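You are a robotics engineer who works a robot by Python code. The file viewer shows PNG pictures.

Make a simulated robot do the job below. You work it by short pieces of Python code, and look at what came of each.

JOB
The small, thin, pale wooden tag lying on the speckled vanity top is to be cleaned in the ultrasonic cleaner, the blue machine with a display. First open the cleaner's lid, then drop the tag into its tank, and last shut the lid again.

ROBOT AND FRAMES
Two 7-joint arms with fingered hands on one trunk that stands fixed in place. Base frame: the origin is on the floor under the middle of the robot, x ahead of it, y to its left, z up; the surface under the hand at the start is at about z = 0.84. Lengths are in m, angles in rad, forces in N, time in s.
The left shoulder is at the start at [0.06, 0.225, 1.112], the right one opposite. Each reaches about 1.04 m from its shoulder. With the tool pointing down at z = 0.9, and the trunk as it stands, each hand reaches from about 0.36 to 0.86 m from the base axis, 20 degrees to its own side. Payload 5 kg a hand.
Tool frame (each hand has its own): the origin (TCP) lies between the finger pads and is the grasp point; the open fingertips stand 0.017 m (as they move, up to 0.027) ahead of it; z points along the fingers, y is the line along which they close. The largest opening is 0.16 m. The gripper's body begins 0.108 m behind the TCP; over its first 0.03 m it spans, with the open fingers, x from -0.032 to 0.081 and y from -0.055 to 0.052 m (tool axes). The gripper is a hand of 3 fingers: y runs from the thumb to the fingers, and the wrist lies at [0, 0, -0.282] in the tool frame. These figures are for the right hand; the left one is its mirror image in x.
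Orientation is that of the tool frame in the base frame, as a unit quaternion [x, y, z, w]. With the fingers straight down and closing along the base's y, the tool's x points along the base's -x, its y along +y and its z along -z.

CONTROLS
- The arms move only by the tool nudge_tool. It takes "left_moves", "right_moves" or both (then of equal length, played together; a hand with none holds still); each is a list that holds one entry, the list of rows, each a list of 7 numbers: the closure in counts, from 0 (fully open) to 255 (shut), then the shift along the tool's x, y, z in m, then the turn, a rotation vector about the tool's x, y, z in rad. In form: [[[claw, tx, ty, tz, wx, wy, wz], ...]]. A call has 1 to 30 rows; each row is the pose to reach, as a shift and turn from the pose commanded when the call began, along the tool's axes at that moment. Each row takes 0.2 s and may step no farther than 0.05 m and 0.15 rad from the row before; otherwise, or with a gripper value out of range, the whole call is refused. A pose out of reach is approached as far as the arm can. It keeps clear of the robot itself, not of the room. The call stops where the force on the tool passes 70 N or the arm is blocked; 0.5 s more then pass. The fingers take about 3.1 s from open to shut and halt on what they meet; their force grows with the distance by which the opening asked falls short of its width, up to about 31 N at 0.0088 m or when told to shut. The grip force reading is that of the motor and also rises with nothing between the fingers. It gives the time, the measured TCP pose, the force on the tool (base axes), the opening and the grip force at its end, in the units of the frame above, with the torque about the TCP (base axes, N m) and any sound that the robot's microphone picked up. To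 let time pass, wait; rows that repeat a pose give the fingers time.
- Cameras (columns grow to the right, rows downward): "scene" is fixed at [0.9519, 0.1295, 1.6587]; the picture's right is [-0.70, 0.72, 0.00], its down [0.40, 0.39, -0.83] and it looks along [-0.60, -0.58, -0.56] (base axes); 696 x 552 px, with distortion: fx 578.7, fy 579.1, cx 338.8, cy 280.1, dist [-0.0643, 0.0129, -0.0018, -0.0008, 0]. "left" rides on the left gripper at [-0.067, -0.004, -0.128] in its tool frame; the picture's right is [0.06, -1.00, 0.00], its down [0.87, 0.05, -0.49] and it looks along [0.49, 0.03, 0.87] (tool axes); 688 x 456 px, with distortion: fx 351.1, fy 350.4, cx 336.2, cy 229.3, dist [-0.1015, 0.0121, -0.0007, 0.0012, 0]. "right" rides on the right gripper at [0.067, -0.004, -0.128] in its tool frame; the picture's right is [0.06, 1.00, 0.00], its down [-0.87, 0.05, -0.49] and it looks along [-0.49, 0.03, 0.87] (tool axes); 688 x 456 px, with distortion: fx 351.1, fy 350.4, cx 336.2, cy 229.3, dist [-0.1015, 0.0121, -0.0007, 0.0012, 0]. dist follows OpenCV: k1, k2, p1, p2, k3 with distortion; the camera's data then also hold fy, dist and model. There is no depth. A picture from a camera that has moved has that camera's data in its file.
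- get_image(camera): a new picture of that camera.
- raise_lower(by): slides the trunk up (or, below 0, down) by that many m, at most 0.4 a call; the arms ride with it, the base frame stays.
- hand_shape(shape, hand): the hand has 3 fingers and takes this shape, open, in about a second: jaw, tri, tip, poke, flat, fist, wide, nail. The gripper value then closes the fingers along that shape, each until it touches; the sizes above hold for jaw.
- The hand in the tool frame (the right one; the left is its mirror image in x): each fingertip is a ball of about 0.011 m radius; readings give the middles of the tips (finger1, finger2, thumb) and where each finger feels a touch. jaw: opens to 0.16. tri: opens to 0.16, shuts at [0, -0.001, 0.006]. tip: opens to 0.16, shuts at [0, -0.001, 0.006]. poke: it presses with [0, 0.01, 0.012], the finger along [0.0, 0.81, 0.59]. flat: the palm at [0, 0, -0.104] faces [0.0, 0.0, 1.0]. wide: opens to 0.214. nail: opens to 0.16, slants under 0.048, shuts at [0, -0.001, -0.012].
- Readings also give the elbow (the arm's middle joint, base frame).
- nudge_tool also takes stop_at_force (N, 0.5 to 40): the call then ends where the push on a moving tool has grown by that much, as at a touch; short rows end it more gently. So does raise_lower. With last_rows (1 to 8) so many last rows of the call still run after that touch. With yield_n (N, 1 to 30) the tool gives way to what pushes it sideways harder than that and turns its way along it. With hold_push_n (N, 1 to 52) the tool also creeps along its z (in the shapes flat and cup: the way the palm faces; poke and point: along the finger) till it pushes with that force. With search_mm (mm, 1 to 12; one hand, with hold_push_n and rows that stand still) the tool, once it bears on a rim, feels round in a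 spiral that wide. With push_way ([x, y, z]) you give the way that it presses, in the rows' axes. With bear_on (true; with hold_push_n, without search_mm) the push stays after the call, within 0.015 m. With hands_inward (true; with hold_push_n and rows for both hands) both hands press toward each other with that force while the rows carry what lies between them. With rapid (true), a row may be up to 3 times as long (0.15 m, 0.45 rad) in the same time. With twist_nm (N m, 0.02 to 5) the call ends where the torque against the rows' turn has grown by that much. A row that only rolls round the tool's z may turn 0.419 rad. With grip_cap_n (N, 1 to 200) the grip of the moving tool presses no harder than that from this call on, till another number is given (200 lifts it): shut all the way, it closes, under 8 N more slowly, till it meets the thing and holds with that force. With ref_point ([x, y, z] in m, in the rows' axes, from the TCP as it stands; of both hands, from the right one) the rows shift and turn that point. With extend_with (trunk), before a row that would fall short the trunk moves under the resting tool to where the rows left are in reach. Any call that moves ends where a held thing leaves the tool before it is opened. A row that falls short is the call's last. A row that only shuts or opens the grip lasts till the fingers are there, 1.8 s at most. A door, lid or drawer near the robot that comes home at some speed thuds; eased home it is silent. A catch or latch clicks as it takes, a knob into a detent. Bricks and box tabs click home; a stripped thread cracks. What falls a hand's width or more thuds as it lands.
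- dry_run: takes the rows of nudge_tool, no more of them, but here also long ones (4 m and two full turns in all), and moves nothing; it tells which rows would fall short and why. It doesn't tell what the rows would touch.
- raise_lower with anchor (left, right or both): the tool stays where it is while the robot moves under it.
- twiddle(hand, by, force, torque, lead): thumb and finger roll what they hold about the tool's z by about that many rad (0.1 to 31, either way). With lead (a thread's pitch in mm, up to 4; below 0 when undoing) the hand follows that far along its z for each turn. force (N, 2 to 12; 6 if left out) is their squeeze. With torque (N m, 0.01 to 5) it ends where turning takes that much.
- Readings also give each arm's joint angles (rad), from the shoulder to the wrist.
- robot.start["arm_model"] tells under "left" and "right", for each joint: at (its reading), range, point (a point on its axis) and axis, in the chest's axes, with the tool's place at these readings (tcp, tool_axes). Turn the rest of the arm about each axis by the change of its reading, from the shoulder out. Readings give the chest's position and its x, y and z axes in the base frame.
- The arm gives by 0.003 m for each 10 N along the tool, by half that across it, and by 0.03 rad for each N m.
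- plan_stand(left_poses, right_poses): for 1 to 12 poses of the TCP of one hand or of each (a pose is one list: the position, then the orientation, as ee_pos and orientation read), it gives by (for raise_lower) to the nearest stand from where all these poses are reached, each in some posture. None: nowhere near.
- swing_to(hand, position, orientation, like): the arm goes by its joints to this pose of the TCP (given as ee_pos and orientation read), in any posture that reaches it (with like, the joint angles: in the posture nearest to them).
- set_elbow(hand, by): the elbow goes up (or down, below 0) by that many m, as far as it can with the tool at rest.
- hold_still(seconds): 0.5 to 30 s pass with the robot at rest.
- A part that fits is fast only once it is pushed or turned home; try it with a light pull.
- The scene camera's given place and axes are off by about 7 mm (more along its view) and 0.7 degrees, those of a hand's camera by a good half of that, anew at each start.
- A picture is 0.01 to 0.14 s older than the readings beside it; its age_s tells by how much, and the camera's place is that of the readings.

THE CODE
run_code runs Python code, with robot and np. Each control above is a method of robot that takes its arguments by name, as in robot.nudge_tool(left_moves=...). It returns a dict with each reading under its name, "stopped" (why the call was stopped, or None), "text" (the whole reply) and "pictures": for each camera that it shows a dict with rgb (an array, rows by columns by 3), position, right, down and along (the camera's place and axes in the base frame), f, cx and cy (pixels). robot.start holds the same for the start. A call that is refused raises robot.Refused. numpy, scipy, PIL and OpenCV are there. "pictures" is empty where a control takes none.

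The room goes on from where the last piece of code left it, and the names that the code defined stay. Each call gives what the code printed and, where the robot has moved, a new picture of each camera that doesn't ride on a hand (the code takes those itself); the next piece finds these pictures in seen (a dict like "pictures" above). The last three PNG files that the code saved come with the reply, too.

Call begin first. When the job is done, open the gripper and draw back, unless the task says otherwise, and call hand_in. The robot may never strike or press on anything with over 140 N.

Request:
begin()

```text
The code runs in /workdir/runs/start0.
clock: 0.0
left_ee_pos: [0.4507, -0.0024, 1.3201]
left_orientation: [0.001, 1.0, 0.0, 0.0]
left_force: [0.3, -0.3, 0.2]
left_torque: [0.01, -0.02, 0.0]
left_finger_gap: 0.1599
left_finger_force: 0.0
left_shape: jaw
left_fingertips: [[-0.0152, 0.0911, 0.0061], [0.0155, 0.0902, 0.0056], [0.0004, -0.0922, 0.0048]]
left_joint angles: [-0.806, 0.398, -0.047, 1.206, -1.03, 2.224, 1.518]
left_elbow: [0.1939, 0.2164, 1.4901]
right_ee_pos: [0.4133, -0.4409, 1.2467]
right_orientation: [0.0, 1.0, 0.0, 0.0]
right_force: [-0.5, -0.1, -0.1]
right_torque: [0.0, 0.0, 0.01]
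right_finger_gap: 0.16
right_finger_force: 0.0
right_shape: jaw
right_fingertips: [[0.0152, 0.0897, 0.0068], [-0.0146, 0.0897, 0.0071], [0.0002, -0.0918, 0.0048]]
right_joint angles: [0.442, -0.08, 0.248, 1.585, -0.934, 1.902, -2.386]
right_elbow: [0.0685, -0.3572, 1.4944]
trunk travel left (down, up): [-0.5, 0.09]
chest position: [0.0004, -0.0004, 1.1131]
chest axes: [[1.0, 0.0, 0.0], [0.0, 1.0, 0.0001], [0.0, -0.0001, 1.0]]
at 0 s; pictures: scene
```

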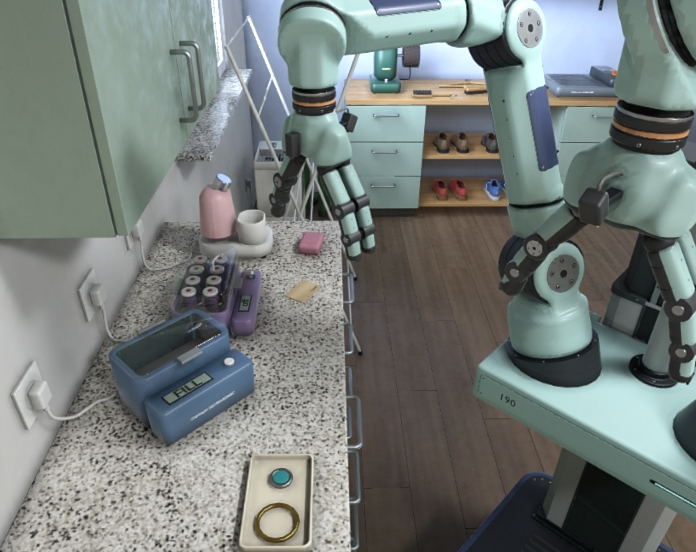

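```python
import numpy as np, cv2
from PIL import Image
s=robot.start
print(s.keys())
print(s['arm_model'])
def save(p,name,scale=1,box=None):
    im=Image.fromarray(p['rgb'])
    if box: im=im.crop(box)
    if scale!=1: im=im.resize((int(im.width*scale),int(im.height*scale)),Image.LANCZOS)
    im.save(name)
sc=s['pictures']['scene']
print({k:v for k,v in sc.items() if k!='rgb'})
save(sc,'a.png',4,(90,220,350,460))
L=robot.get_image(camera='left'); R=robot.get_image(camera='right')
print(L.keys())
pl=L['pictures']['left']; pr=R['pictures']['right']
print({k:v for k,v in pl.items() if k!='rgb'})
save(pl,'l.png',1.5); save(pr,'r.png',1.5)
```

```text
dict_keys(['stopped', 'text', 'clock', 'left_ee_pos', 'left_orientation', 'left_force', 'left_torque', 'left_finger_gap', 'left_finger_force', 'left_shape', 'left_fingertips', 'left_joint angles', 'left_elbow', 'right_ee_pos', 'right_orientation', 'right_force', 'right_torque', 'right_finger_gap', 'right_finger_force', 'right_shape', 'right_fingertips', 'right_joint angles', 'right_elbow', 'trunk travel left (down, up)', 'chest position', 'chest axes', 'pictures', 'arm_model'])
{'left': {'at': [-0.80582, 0.39846, -0.04747, 1.20532, -1.02992, 2.22425, 1.51791], 'range': [[-2.25147, 2.25147], [-1.46608, 2.05949], [-2.56563, 2.56563], [0.03491, 2.56563], [-2.86234, 2.86234], [-2.86234, 2.86234], [-3.00197, 3.00197]], 'point': [[0.06, 0.1663, -0.1604], [0.0599, 0.2249, 0.0001], [0.0923, 0.2313, 0.116], [0.194, 0.218, 0.3806], [0.2762, 0.1555, 0.4409], [0.45, -0.0028, 0.4904], [0.45, -0.0028, 0.4204]], 'axis': [[0.0, 0.343, 0.9394], [0.7215, 0.6505, -0.2375], [-0.2686, -0.0532, -0.9618], [0.6903, 0.6857, -0.2307], [-0.7234, 0.659, -0.206], [-0.046, 0.8648, 0.5], [-0.0002, 0.0002, 1.0]], 'slides': [False, False, False, False, False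, False, False], 'tcp': [0.4501, -0.0028, 0.2087], 'tool_axes': [[-1.0, -0.0001, -0.0002], [-0.0001, 1.0, -0.0001], [0.0002, -0.0002, -1.0]]}, 'right': {'at': [0.44209, -0.08063, 0.24731, 1.58476, -0.93393, 1.90206, -2.38587], 'range': [[-2.25147, 2.25147], [-1.46608, 2.05949], [-2.56563, 2.56563], [0.03491, 2.56563], [-2.86234, 2.86234], [-2.86234, 2.86234], [-3.00197, 3.00197]], 'point': [[0.06, -0.1662, -0.1603], [0.0599, -0.2247, 0.0001], [0.0512, -0.262, 0.1144], [0.0688, -0.357, 0.3812], [0.1772, -0.3921, 0.4175], [0.4124, -0.4409, 0.4161], [0.4125, -0.4408, 0.3461]], 'axis': [[0.0, 0.3428, -0.9394], [0.4278, 0.8491, 0.3099], [-0.0728, -0.3093, 0.9482], [0.1942, 0.9281, 0.3177], [0.9792, -0.2029, -0.0057], [0.631, 0.5938, -0.4993], [0.0007, 0.0007, -1.0]], 'slides': [False, False, False, False, False, False, False], 'tcp': [0.4126, -0.4407, 0.1344], 'tool_axes': [[-1.0, 0.0006, -0.0007], [0.0006, 1.0, 0.0007], [0.0007, 0.0007, -1.0]]}}
{'position': array([0.9519, 0.1295, 1.6587]), 'right': array([-0.6976,  0.7165,  0.    ]), 'down': array([ 0.3984,  0.388 , -0.8311]), 'along': array([-0.5954, -0.5798, -0.5561]), 'f': 578.7, 'cx': 338.8, 'cy': 280.1, 'fy': 579.1, 'dist': array([-0.0643,  0.0129, -0.0018, -0.0008,  0.    ]), 'model': 'radial', 'age_s': 0.015}
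dict_keys(['stopped', 'text', 'taken', 'pictures'])
{'position': array([ 0.5183, -0.0067,  1.4497]), 'right': array([-6.41e-02, -9.98e-01, -7.00e-04]), 'down': array([-0.8691,  0.0554,  0.4915]), 'along': array([-0.4905,  0.0321, -0.8709]), 'f': 351.1, 'cx': 336.2, 'cy': 229.3, 'fy': 350.4, 'dist': array([-0.1015,  0.0121, -0.0007,  0.0012,  0.    ]), 'model': 'radial', 'age_s': 0.02}
at 0 s; pictures: a.png, l.png, r.png
```

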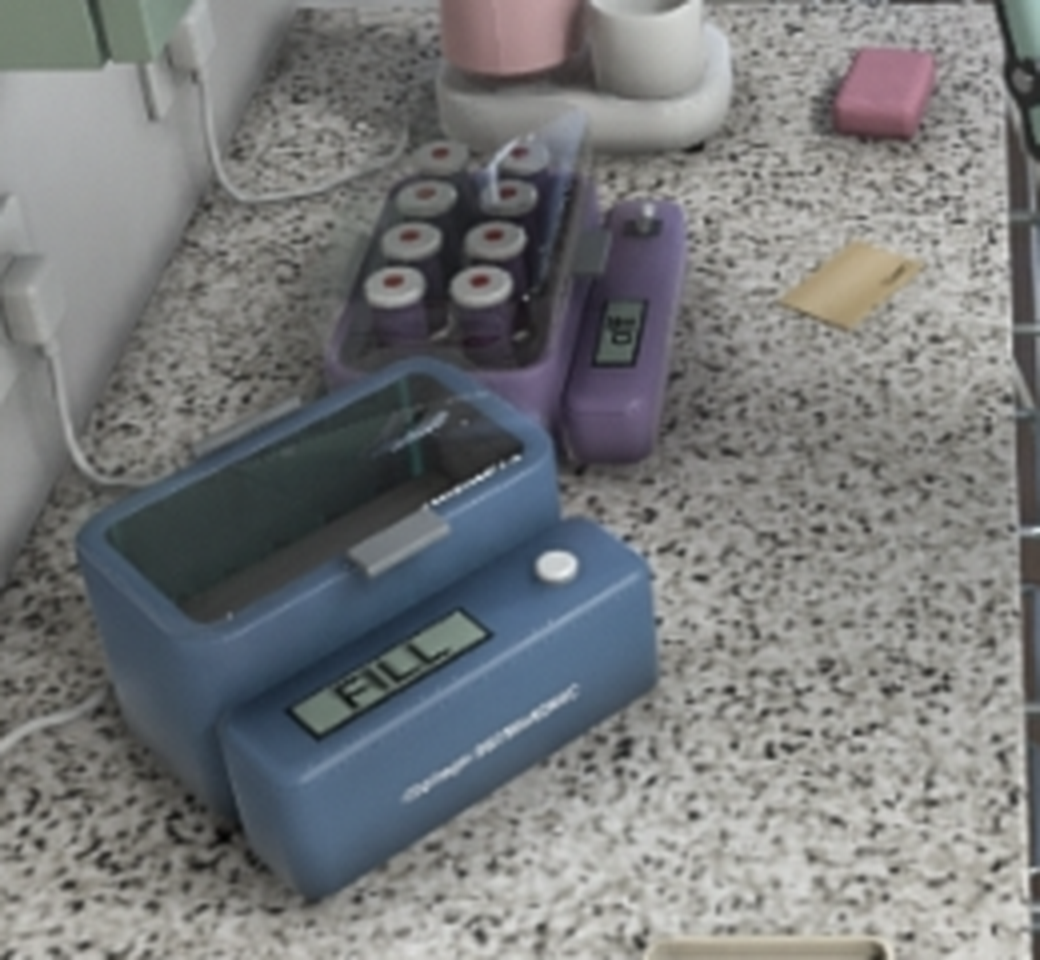

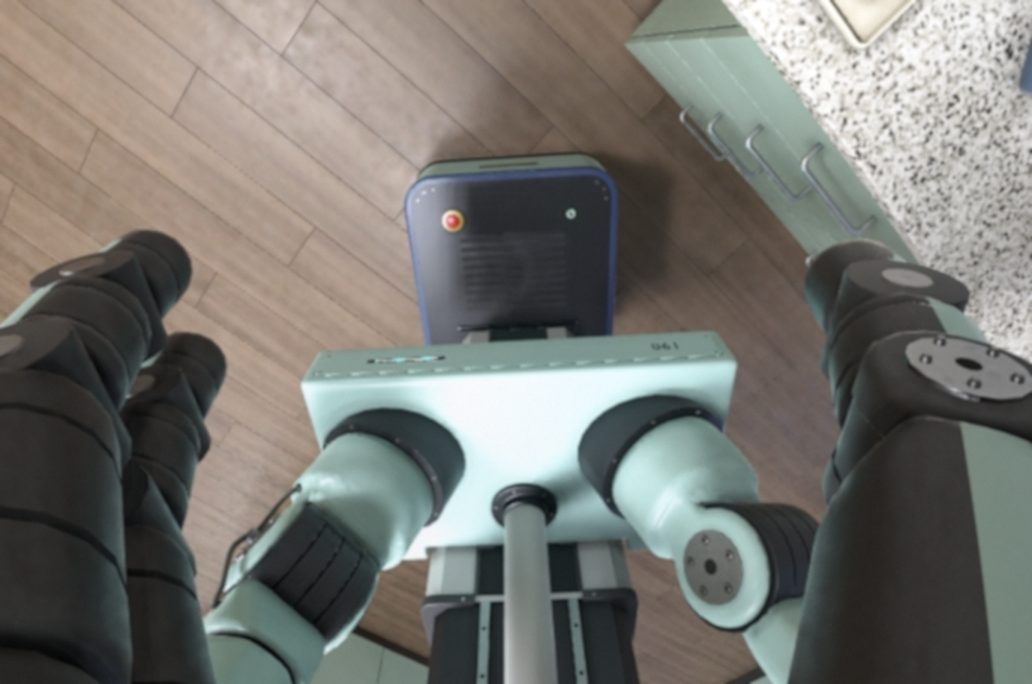

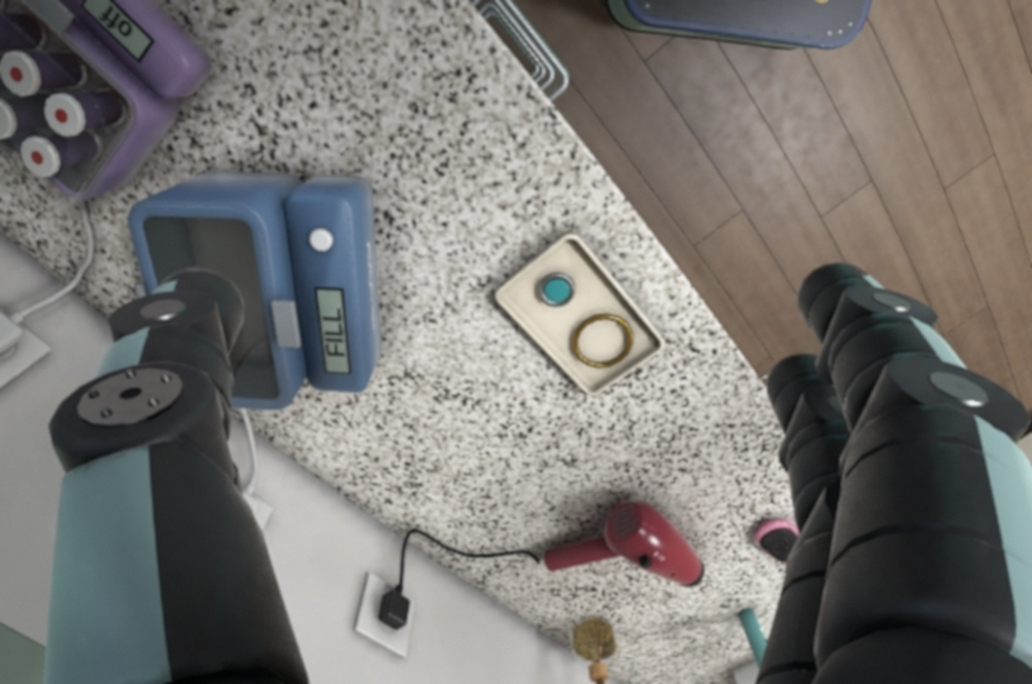

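```python
from scipy.spatial.transform import Rotation as Rot
def Kmat(p): return np.array([[p['f'],0,p['cx']],[0,p.get('fy',p['f']),p['cy']],[0,0,1.]])
def axes(p):
    M=np.array([p['right'],p['down'],p['along']]).T
    U,_,Vt=np.linalg.svd(M); return U@Vt
def ray(p,u,v):
    n=cv2.undistortPointsIter(np.array([[[u,v]]],float),Kmat(p),np.array(p['dist'],float),None,None,(3,100,1e-10))[0,0]
    d=axes(p)@np.array([n[0],n[1],1]); return np.array(p['position'],float),d/np.linalg.norm(d)
def onz(p,u,v,z):
    o,d=ray(p,u,v); return o+d*(z-o[2])/d[2]
def proj(p,X):
    X=np.atleast_2d(np.array(X,float)); c=(X-np.array(p['position']))@axes(p)
    uv,_=cv2.projectPoints(c,np.zeros(3),np.zeros(3),Kmat(p),np.array(p['dist'],float)); return uv[:,0]
def tri(obs):
    A=np.zeros((3,3));b=np.zeros(3);rs=[]
    for p,u,v in obs:
        o,d=ray(p,u,v);M=np.eye(3)-np.outer(d,d);A+=M;b+=M@o;rs.append((o,M))
    X=np.linalg.solve(A,b); return X,[round(float(np.linalg.norm(M@(X-o))),4) for o,M in rs]
np.set_printoptions(precision=4,suppress=True)
pr0=pr; sc0=sc
print('button',tri([(sc,90+557/4,220+566/4),(pr,321/1.5,239/1.5)]))
print('gem',tri([(sc,281,476.5),(pr,556/1.5,289/1.5)]))
print('tab c',tri([(sc,90+400/4,220+542/4),(pr,286/1.5,324/1.5)]))
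for n,(u,v) in dict(t1=(778,298),t2=(857,241),t3=(921,265),t4=(850,329)).items():
    print(n,onz(sc,90+u/4,220+v/4,0.84))
for n,(u,v) in dict(edge1=(349,545),edge2=(343,300),far1=(338,222),far2=(166,222),wall1=(10,551),wall2=(100,350),base1=(168,445),base2=(254,391)).items():
    print(n,onz(sc,u,v,0.84))
save(pr,'r.png',4,(70,90,280,290))
```

```text
button (array([ 0.504 , -0.6003,  0.9166]), [0.0011, 0.0011])
gem (array([ 0.574 , -0.3738,  0.8424]), [0.0008, 0.0008])
tab c (array([ 0.5701, -0.6253,  0.9586]), [0.0024, 0.0024])
t1 [ 0.2138 -0.7752  0.84  ]
t2 [ 0.1371 -0.7865  0.84  ]
t3 [ 0.1275 -0.738   0.84  ]
t4 [ 0.2049 -0.7198  0.84  ]
edge1 [ 0.5845 -0.2063  0.84  ]
edge2 [ 0.1302 -0.6564  0.84  ]
far1 [-0.1469 -0.9438  0.84  ]
far2 [ 0.2134 -1.3156  0.84  ]
wall1 [ 0.9585 -0.5638  0.84  ]
wall2 [ 0.6339 -0.9049  0.84  ]
base1 [ 0.6716 -0.5719  0.84  ]
base2 [ 0.4761 -0.5686  0.84  ]
at 0 s; pictures: r.png
```

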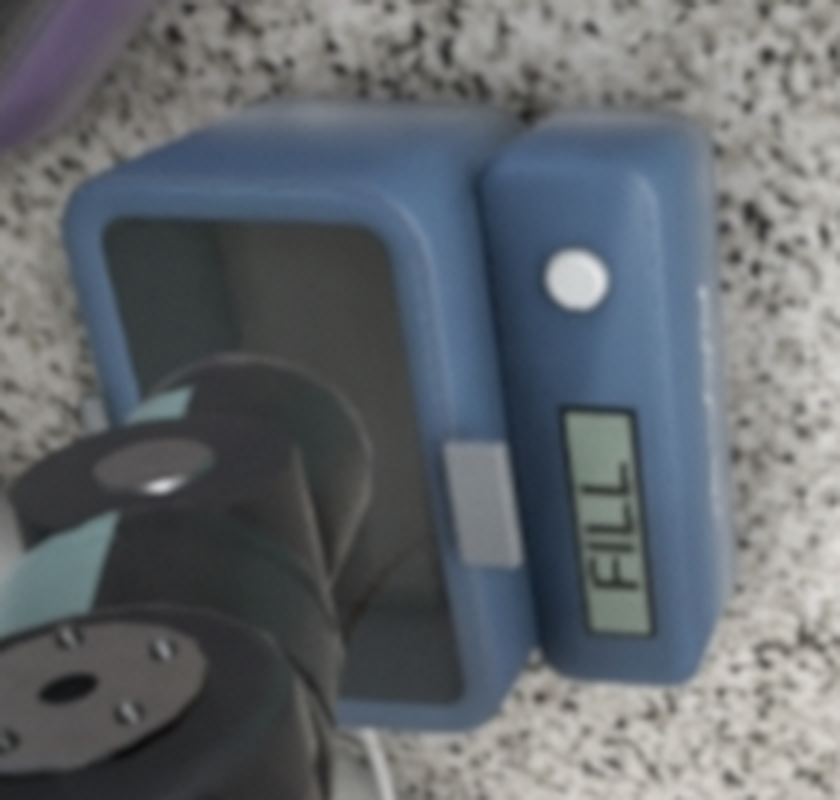

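```python
q2=np.sqrt(.5)
def sd(X): X=np.array(X); return np.array([(X[0]+X[1])*q2,(X[0]-X[1])*q2,X[2]])
def xy(s,d,z): return np.array([(s+d)*q2,(s-d)*q2,z])
def ond(p,u,v,dd):
    o,r=ray(p,u,v); t=(dd-sd(o)[1])/sd(r)[1]; return o+t*r
for dd in (0.72,0.76,0.8,0.85,0.9):
    print(dd,[sd(ond(sc,u,v,dd)) for u,v in [(127,235),(218,92),(195,120)]])
save(sc,'a.png',3,(0,0,340,330))
print(s['text'])
```

```text
0.72 [array([0.4237, 0.72  , 1.4683]), array([0.0499, 0.72  , 1.4587]), array([0.1869, 0.72  , 1.4689])]
0.76 [array([0.3252, 0.76  , 1.4133]), array([-0.1566,  0.76  ,  1.4009]), array([0.02  , 0.76  , 1.4141])]
0.8 [array([0.2267, 0.8   , 1.3583]), array([-0.3631,  0.8   ,  1.3431]), array([-0.1469,  0.8   ,  1.3593])]
0.85 [array([0.1036, 0.85  , 1.2895]), array([-0.6211,  0.85  ,  1.2709]), array([-0.3555,  0.85  ,  1.2908])]
0.9 [array([-0.0195,  0.9   ,  1.2208]), array([-0.8792,  0.9   ,  1.1987]), array([-0.5641,  0.9   ,  1.2223])]
clock: 0.0
left_ee_pos: [0.4507, -0.0024, 1.3201]
left_orientation: [0.001, 1.0, 0.0, 0.0]
left_force: [0.3, -0.3, 0.2]
left_torque: [0.01, -0.02, 0.0]
left_finger_gap: 0.1599
left_finger_force: 0.0
left_shape: jaw
left_fingertips: [[-0.0152, 0.0911, 0.0061], [0.0155, 0.0902, 0.0056], [0.0004, -0.0922, 0.0048]]
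left_joint angles: [-0.806, 0.398, -0.047, 1.206, -1.03, 2.224, 1.518]
left_elbow: [0.1939, 0.2164, 1.4901]
right_ee_pos: [0.4133, -0.4409, 1.2467]
right_orientation: [0.0, 1.0, 0.0, 0.0]
right_force: [-0.5, -0.1, -0.1]
right_torque: [0.0, 0.0, 0.01]
right_finger_gap: 0.16
right_finger_force: 0.0
right_shape: jaw
right_fingertips: [[0.0152, 0.0897, 0.0068], [-0.0146, 0.0897, 0.0071], [0.0002, -0.0918, 0.0048]]
right_joint angles: [0.442, -0.08, 0.248, 1.585, -0.934, 1.902, -2.386]
right_elbow: [0.0685, -0.3572, 1.4944]
trunk travel left (down, up): [-0.5, 0.09]
chest position: [0.0004, -0.0004, 1.1131]
chest axes: [[1.0, 0.0, 0.0], [0.0, 1.0, 0.0001], [0.0, -0.0001, 1.0]]
at 0 s; pictures: a.png
```

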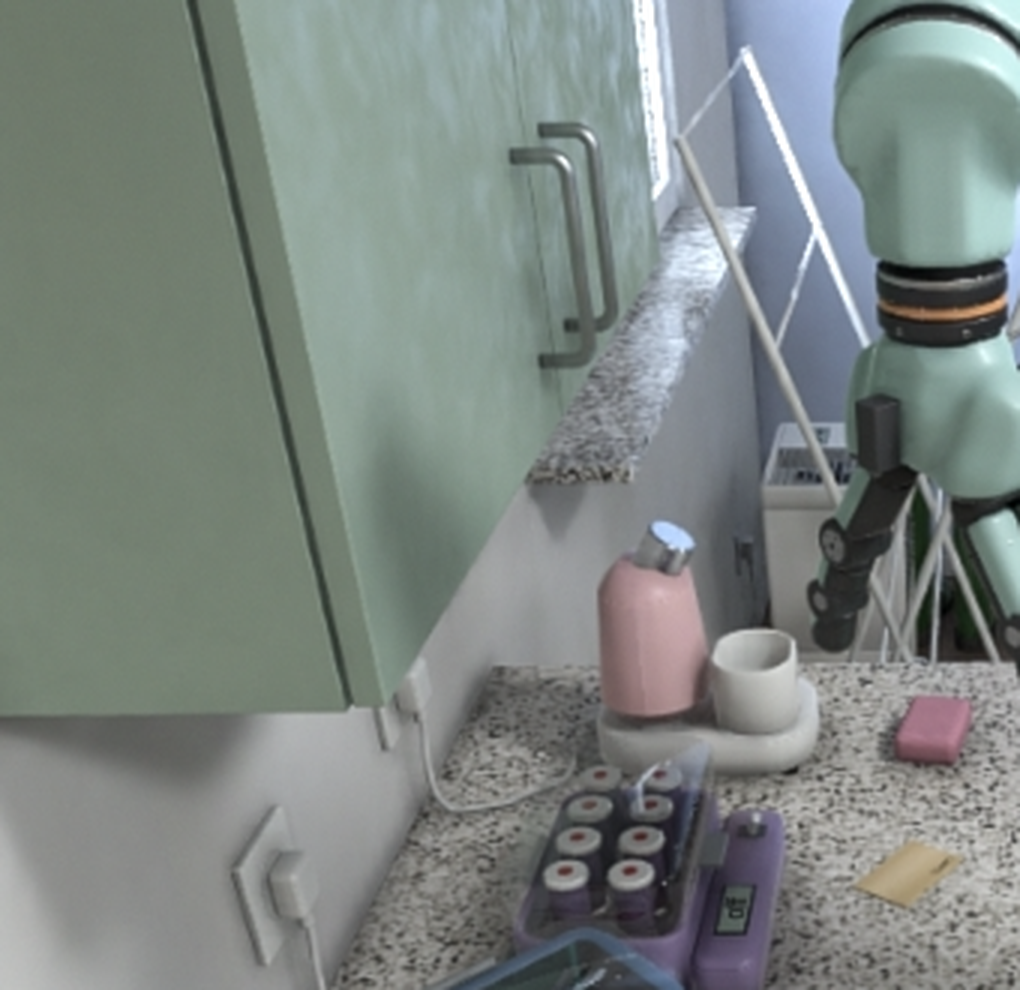

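```python
for u,v in [(1,418),(28,438)]:
    o,r=ray(pr0,u,v); print(r, sd(ond(pr0,u,v,1.082)), sd(ond(pr0,u,v,0.78)))
state=dict(robot.start)
grip={'left':0,'right':0}
def upd(r):
    for k,v in r.items():
        if k!='pictures': state[k]=v
    return r
def pose(h): return np.array(state[h+'_ee_pos'],float),Rot.from_quat(state[h+'_orientation'])
def brief(h,r=None):
    r=r or state
    print(h,'stop:',r.get('stopped'),'pos',r.get(h+'_ee_pos'),'q',r.get(h+'_orientation'),'F',r.get(h+'_force'),'T',r.get(h+'_torque'),'gap',r.get(h+'_finger_gap'),'gf',r.get(h+'_finger_force'),'elb',r.get(h+'_elbow'),'j',r.get(h+'_joint angles'))
    known=set(robot.start.keys())
    for k in r:
        if k not in known and k not in('taken',): print('   ',k,':',r[k])
def mkrows(h,wps,g=None,step=0.03,astep=0.1,start=None):
    p0,R0=start or pose(h); g=grip[h] if g is None else g
    rows=[];pp,Rp=p0,R0
    for p,R in wps:
        p=np.array(p,float); R=Rp if R is None else R
        dv=(Rp.inv()*R).as_rotvec()
        n=max(1,int(np.ceil(max(np.linalg.norm(p-pp)/step,np.linalg.norm(dv)/astep))))
        for i in range(1,n+1):
            pi=pp+(p-pp)*i/n; Ri=Rp*Rot.from_rotvec(dv*i/n)
            rows.append([float(g)]+list(map(float,R0.inv().apply(pi-p0)))+list(map(float,(R0.inv()*Ri).as_rotvec())))
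        pp,Rp=p,R
    return rows
def go(h,wps,g=None,step=0.03,astep=0.1,quiet=False,**kw):
    rows=mkrows(h,wps,g,step,astep)
    assert len(rows)<=30,len(rows)
    if g is not None: grip[h]=g
    r=upd(robot.nudge_tool(**{h+'_moves':[rows]},**kw))
    if not quiet: brief(h,r)
    return r
def dry(h,wps,step=0.05,astep=0.15):
    rows=mkrows(h,wps,None,step,astep)
    r=robot.dry_run(**{h+'_moves':[rows]}); print(r['text']); return r
def Rzy(z,y):
    z=np.array(z,float);z/=np.linalg.norm(z);y=np.array(y,float);y-=z*(y@z);y/=np.linalg.norm(y)
    return Rot.from_matrix(np.array([np.cross(y,z),y,z]).T)
def img(c): return robot.get_image(camera=c)['pictures'][c]
# left viewing pose: tool z toward -y, tilted down, camera on top
Rl=Rzy([0.1,-1,-0.15],[1,0,0]); print(Rl.as_matrix())
dry('left',[([0.55,-0.02,1.2],Rl)])
Rl2=Rzy([0.1,-1,-0.15],[-1,0,0]); print(Rl2.as_matrix())
dry('left',[([0.55,-0.02,1.2],Rl2)])
```

```text
[ 0.6808 -0.644  -0.3489] [-0.0545  1.082   1.1789] [-0.0629  0.78    1.2913]
[ 0.7275 -0.5961 -0.3397] [-0.0171  1.082   1.1839] [-0.0471  0.78    1.2935]
[[-0.      0.9951  0.0984]
 [ 0.1483  0.0973 -0.9841]
 [-0.9889  0.0146 -0.1476]]
every row is in reach
left fingertips at the last pose, as now bent (base frame): [[0.641, -0.019, 1.216], [0.641, -0.015, 1.186], [0.458, -0.034, 1.198]]
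[[ 0.     -0.9951  0.0984]
 [-0.1483 -0.0973 -0.9841]
 [ 0.9889 -0.0146 -0.1476]]
every row is in reach
left fingertips at the last pose, as now bent (base frame): [[0.46, -0.033, 1.183], [0.46, -0.038, 1.213], [0.641, -0.016, 1.201]]
at 0 s; pictures: scene
```

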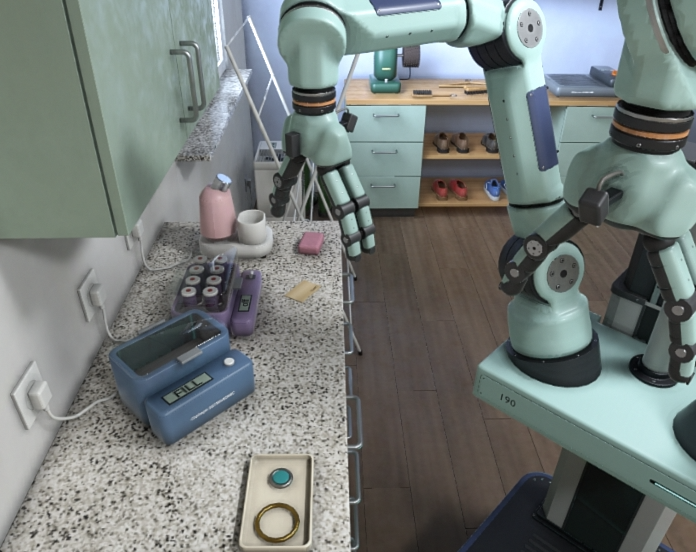

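```python
Rl=Rzy([0.1,-1,-0.05],[1,0,0])
go('left',[([0.58,0.0,1.25],Rl)])
pl1=img('left'); save(pl1,'l.png',2)
```

```text
left stop: None pos [0.579, 0.0013, 1.2511] q [0.486, 0.537, -0.46, 0.514] F [-0.5, 0.3, -0.4] T [-0.01, 0.02, 0.0] gap 0.1599 gf 0.0 elb [0.2512, 0.3385, 1.4487] j [-0.047, 0.398, -0.058, 1.855, 0.902, 1.492, -1.1]
    left joints allow a turn about the tool's z of : [1.92, -4.887]
at 5 s; pictures: scene, l.png
```

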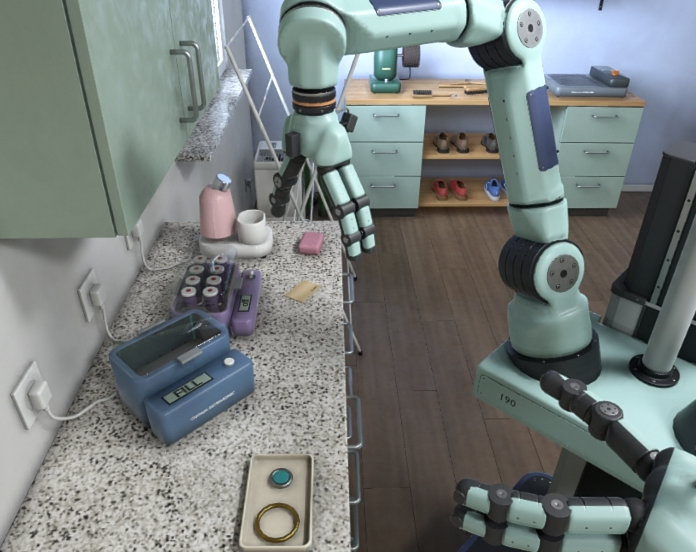

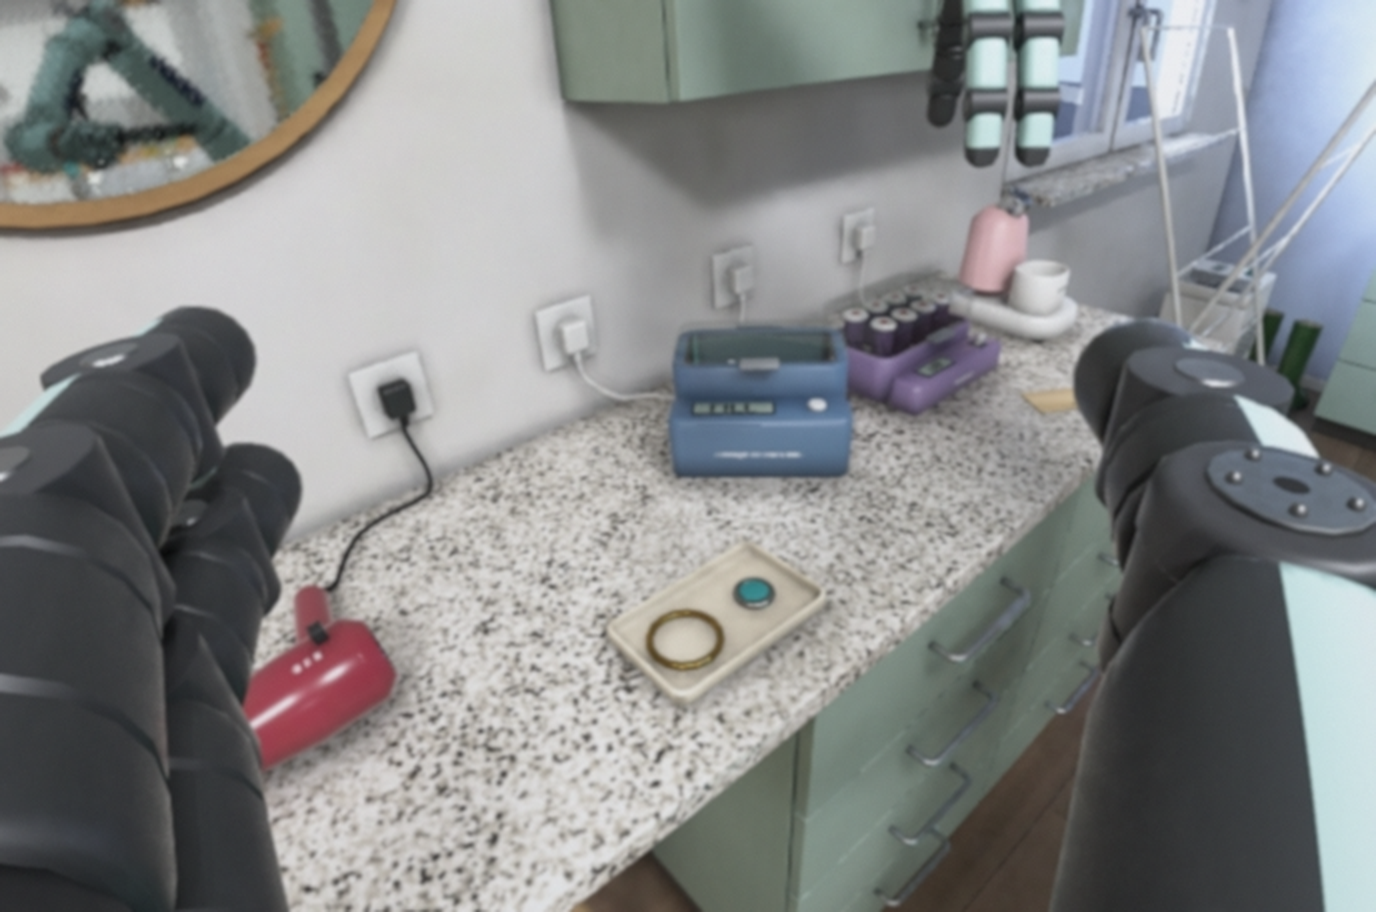

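```python
X,e=tri([(sc0,127,235),(pl1,680/2,100/2)]);print('cab corner',X,sd(X),e)
print('cab wall corner',sd(ond(pl1,567/2,99/2,1.082)))
print('button',tri([(sc0,90+557/4,220+566/4),(pr0,321/1.5,239/1.5),(pl1,818/2,404/2)]))
print('gem',tri([(sc0,281,476.5),(pr0,556/1.5,289/1.5),(pl1,755/2,590/2)]))
print('tab c',tri([(sc0,90+400/4,220+542/4),(pr0,286/1.5,324/1.5),(pl1,759/2,362/2)]))
save(pl1,'l.png',8,(325,150,440,245))
```

```text
cab corner [ 0.6401 -0.5954  1.2588] [0.0316 0.8736 1.2588] [0.009, 0.009]
cab wall corner [0.0213 1.082  1.2632]
button (array([ 0.5011, -0.5969,  0.9293]), [0.01, 0.0007, 0.0097])
gem (array([ 0.5714, -0.3752,  0.8493]), [0.0065, 0.0013, 0.0066])
tab c (array([ 0.5669, -0.6217,  0.971 ]), [0.0105, 0.0017, 0.0099])
at 5 s; pictures: l.png
```

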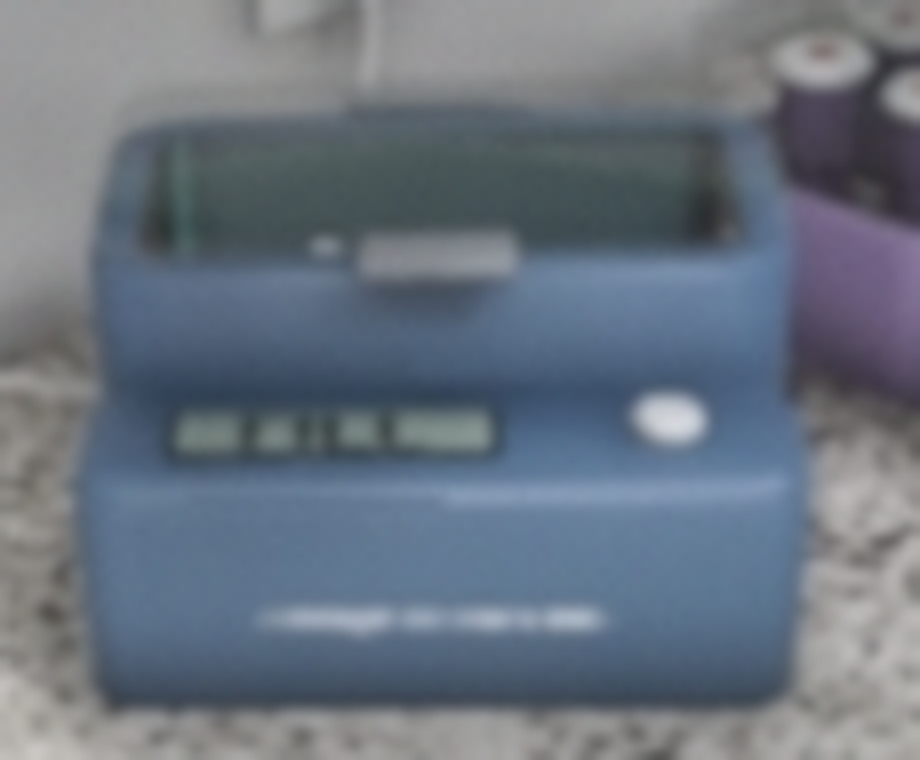

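```python
views=[]
def snap(c='right',name=None,scale=2):
    p=img(c); p=dict(p); p['tcp']=pose(c); p['cam']=c
    views.append(p)
    if name: save(p,name,scale)
    return p
pr0=dict(pr0); pr0['tcp']=(np.array(robot.start['right_ee_pos']),Rot.from_quat(robot.start['right_orientation'])); pr0['cam']='right'; views.append(pr0)
def Rzx(z,x):
    z=np.array(z,float);z/=np.linalg.norm(z);x=np.array(x,float);x-=z*(x@z);x/=np.linalg.norm(x)
    return Rot.from_matrix(np.array([x,np.cross(z,x),z]).T)
go('right',[([0.43,-0.51,1.08],Rzx([0,0,-1],[-1,1,0]))])
snap(name='v1.png')
go('right',[([0.55,-0.49,1.04],Rzx([0,-0.1,-1],[0,1,0]))])
snap(name='v2.png')
```

```text
right stop: None pos [0.4288, -0.511, 1.0785] q [0.383, 0.924, 0.001, -0.002] F [-0.7, 0.1, -0.2] T [0.04, 0.01, -0.01] gap 0.1601 gf 0.0 elb [0.1126, -0.392, 1.476] j [0.557, 0.063, 0.098, 1.806, -0.73, 1.347, -1.499]
    right joints allow a turn about the tool's z of : [4.363, -1.396]
right stop: None pos [0.5512, -0.4902, 1.0423] q [0.706, 0.706, -0.036, 0.036] F [0.4, -0.5, -0.5] T [0.0, -0.01, 0.02] gap 0.1601 gf 0.1 elb [0.2218, -0.4039, 1.4376] j [0.349, 0.335, 0.07, 1.597, -0.881, 1.328, -0.452]
    right joints allow a turn about the tool's z of : [5.585, -2.618]
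at 9 s; pictures: scene, v1.png, v2.png
```

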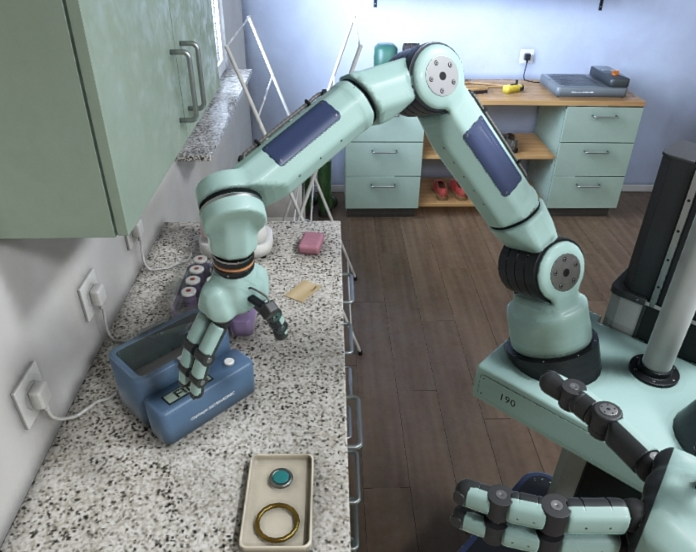

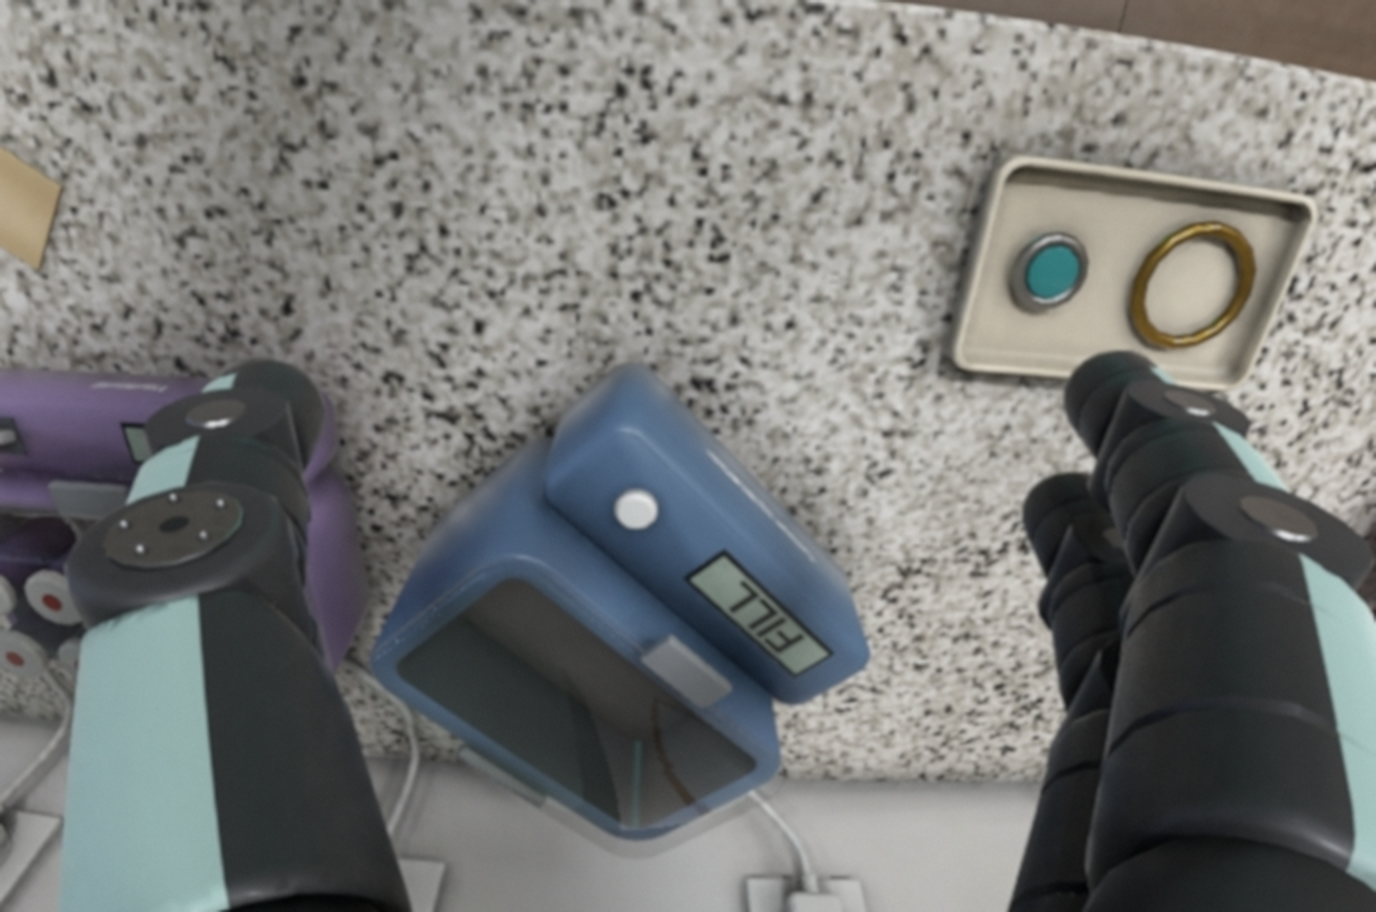

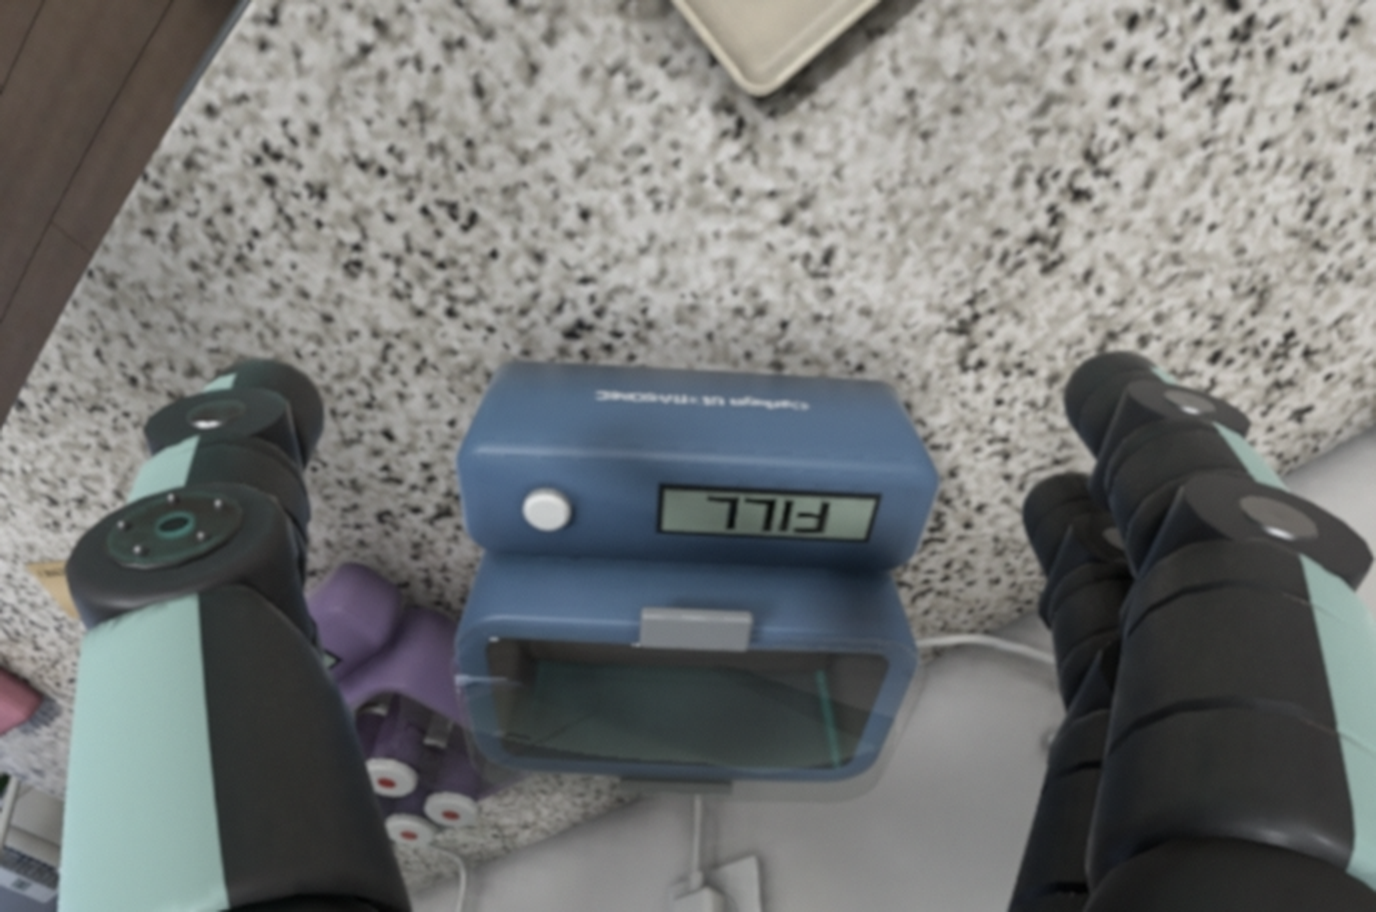

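```python
go('right',[([0.45,-0.52,1.05],Rzx([0,0,-1],[-1,1,0])),([0.38,-0.62,1.03],Rzx([0.35,-0.1,-1],[-1,0.15,0]))])
snap(name='v1.png')
go('right',[([0.30,-0.63,1.05],Rzx([0.1,0,-1],[-1,0.15,0])),([0.17,-0.745,0.98],Rzx([0,0,-1],[-0.982,-0.187,0]))])
snap(name='v2.png')
```

```text
right stop: None pos [0.3799, -0.62, 1.0278] q [0.071, 0.982, -0.038, 0.171] F [0.2, 0.5, -0.6] T [-0.01, 0.03, -0.02] gap 0.1601 gf 0.0 elb [0.0738, -0.3821, 1.4841] j [0.785, -0.038, -0.11, 2.023, -0.185, 0.696, -2.56]
    right joints allow a turn about the tool's z of : [5.585, -0.349]
right stop: None pos [0.1725, -0.7465, 0.9814] q [-0.094, 0.996, 0.002, -0.002] F [-0.5, 0.6, -0.9] T [0.0, 0.0, 0.02] gap 0.1601 gf 0.1 elb [-0.0048, -0.4819, 1.415] j [2.26, 0.339, 1.197, 1.709, -0.881, 1.218, -3.007]
    right joints allow a turn about the tool's z of : [6.283, 0.0]
at 17 s; pictures: scene, v1.png, v2.png
```

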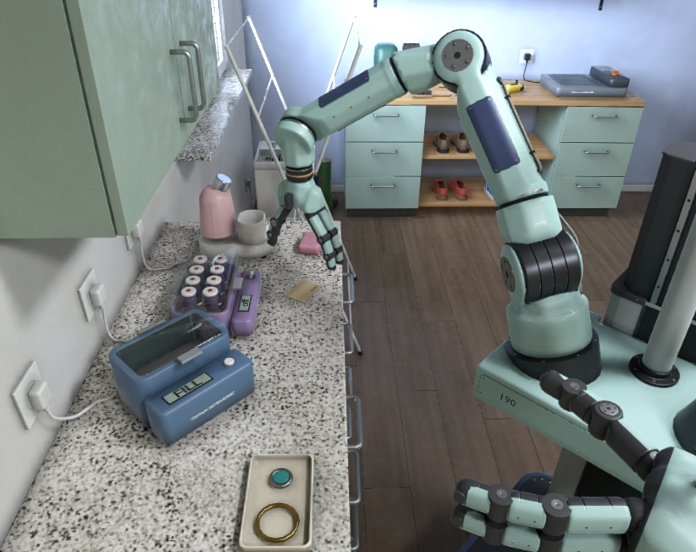

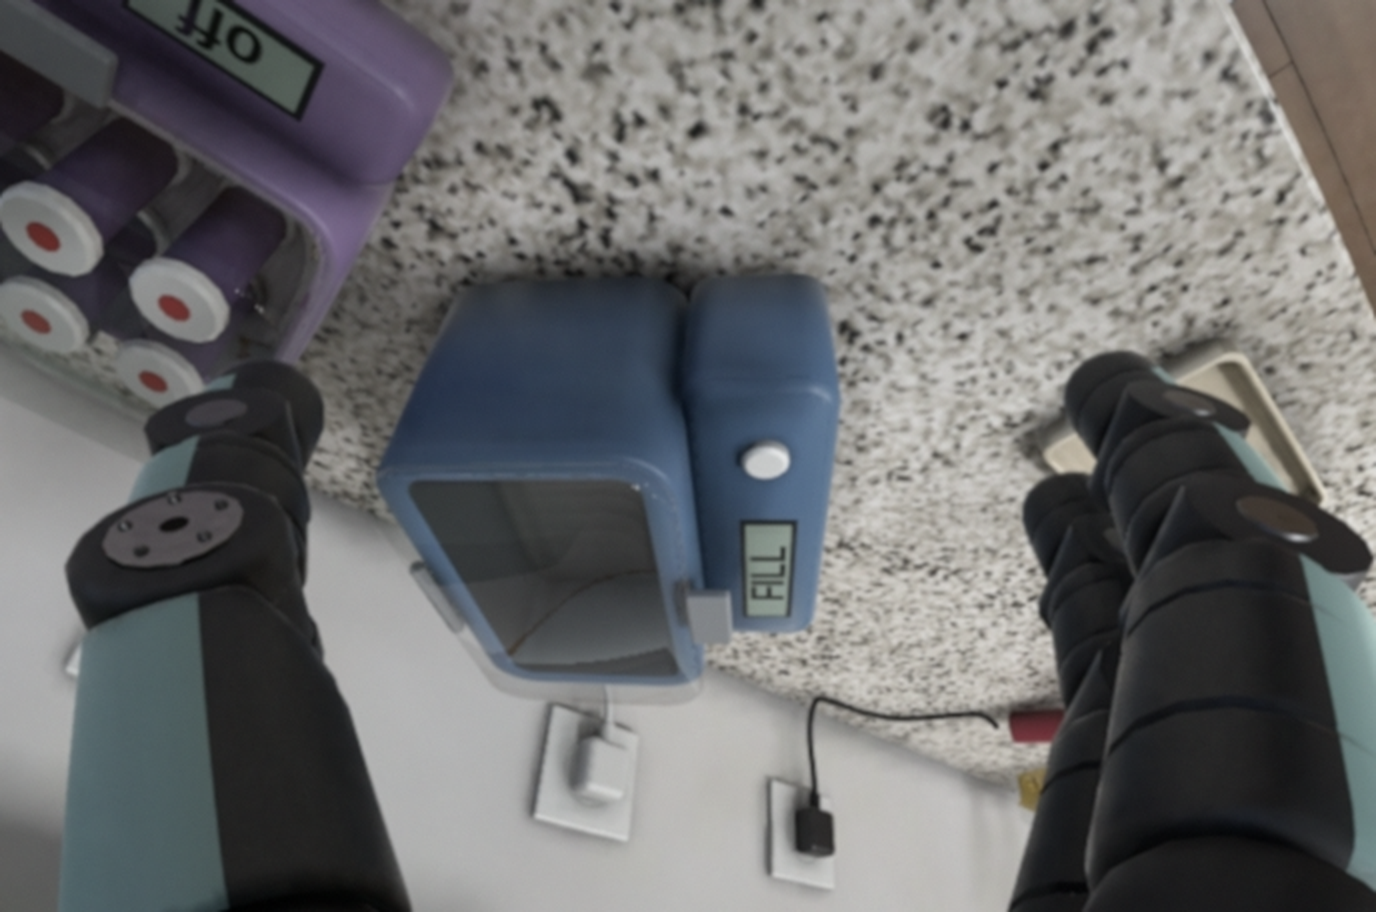

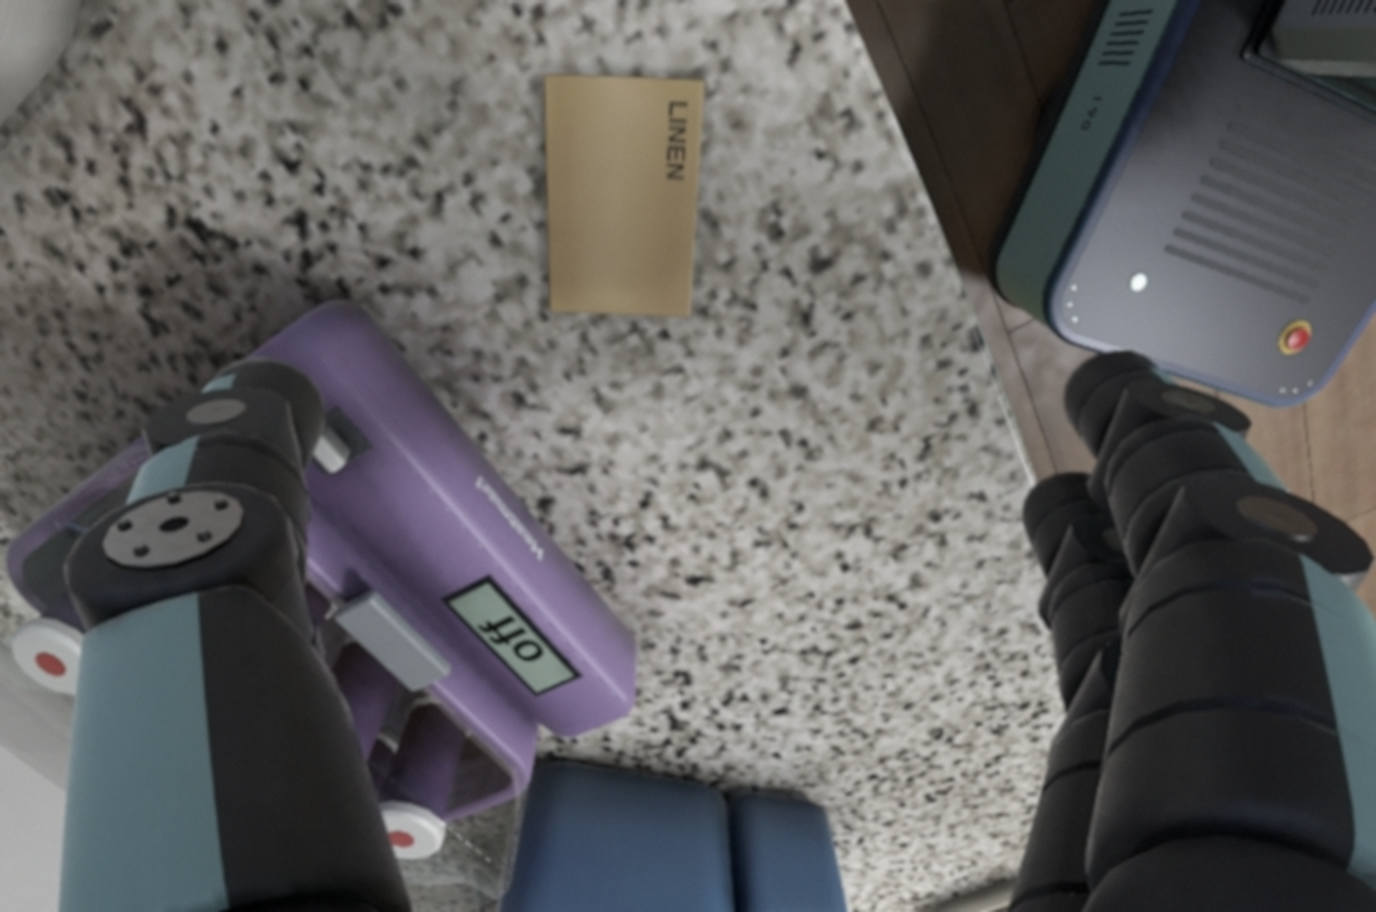

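```python
go('right',[([0.17,-0.70,1.03],Rzx([0,0,-1],[-0.187,0.982,0]))])
snap(name='v1.png',scale=1.5)
go('right',[([0.22,-0.70,1.03],Rzx([0,0,-1],[0.982,0.187,0]))])
snap(name='v2.png',scale=1.5)
```

```text
right stop: None pos [0.1675, -0.6979, 1.0294] q [0.637, 0.771, 0.001, 0.002] F [0.4, 1.1, -0.5] T [0.01, -0.05, -0.01] gap 0.1601 gf 0.1 elb [0.0712, -0.3971, 1.4749] j [1.937, 0.0, 0.644, 1.829, -0.421, 1.145, -1.751]
    right joints allow a turn about the tool's z of : [4.712, -1.222]
right stop: None pos [0.2203, -0.6998, 1.0284] q [0.996, 0.094, 0.0, 0.0] F [-0.6, -0.8, 0.8] T [0.03, 0.0, -0.02] gap 0.1601 gf 0.0 elb [0.0722, -0.417, 1.4666] j [1.735, 0.059, 0.595, 1.773, -0.534, 1.185, -0.003]
    right joints allow a turn about the tool's z of : [2.967, -2.967]
at 24 s; pictures: scene, v1.png, v2.png
```

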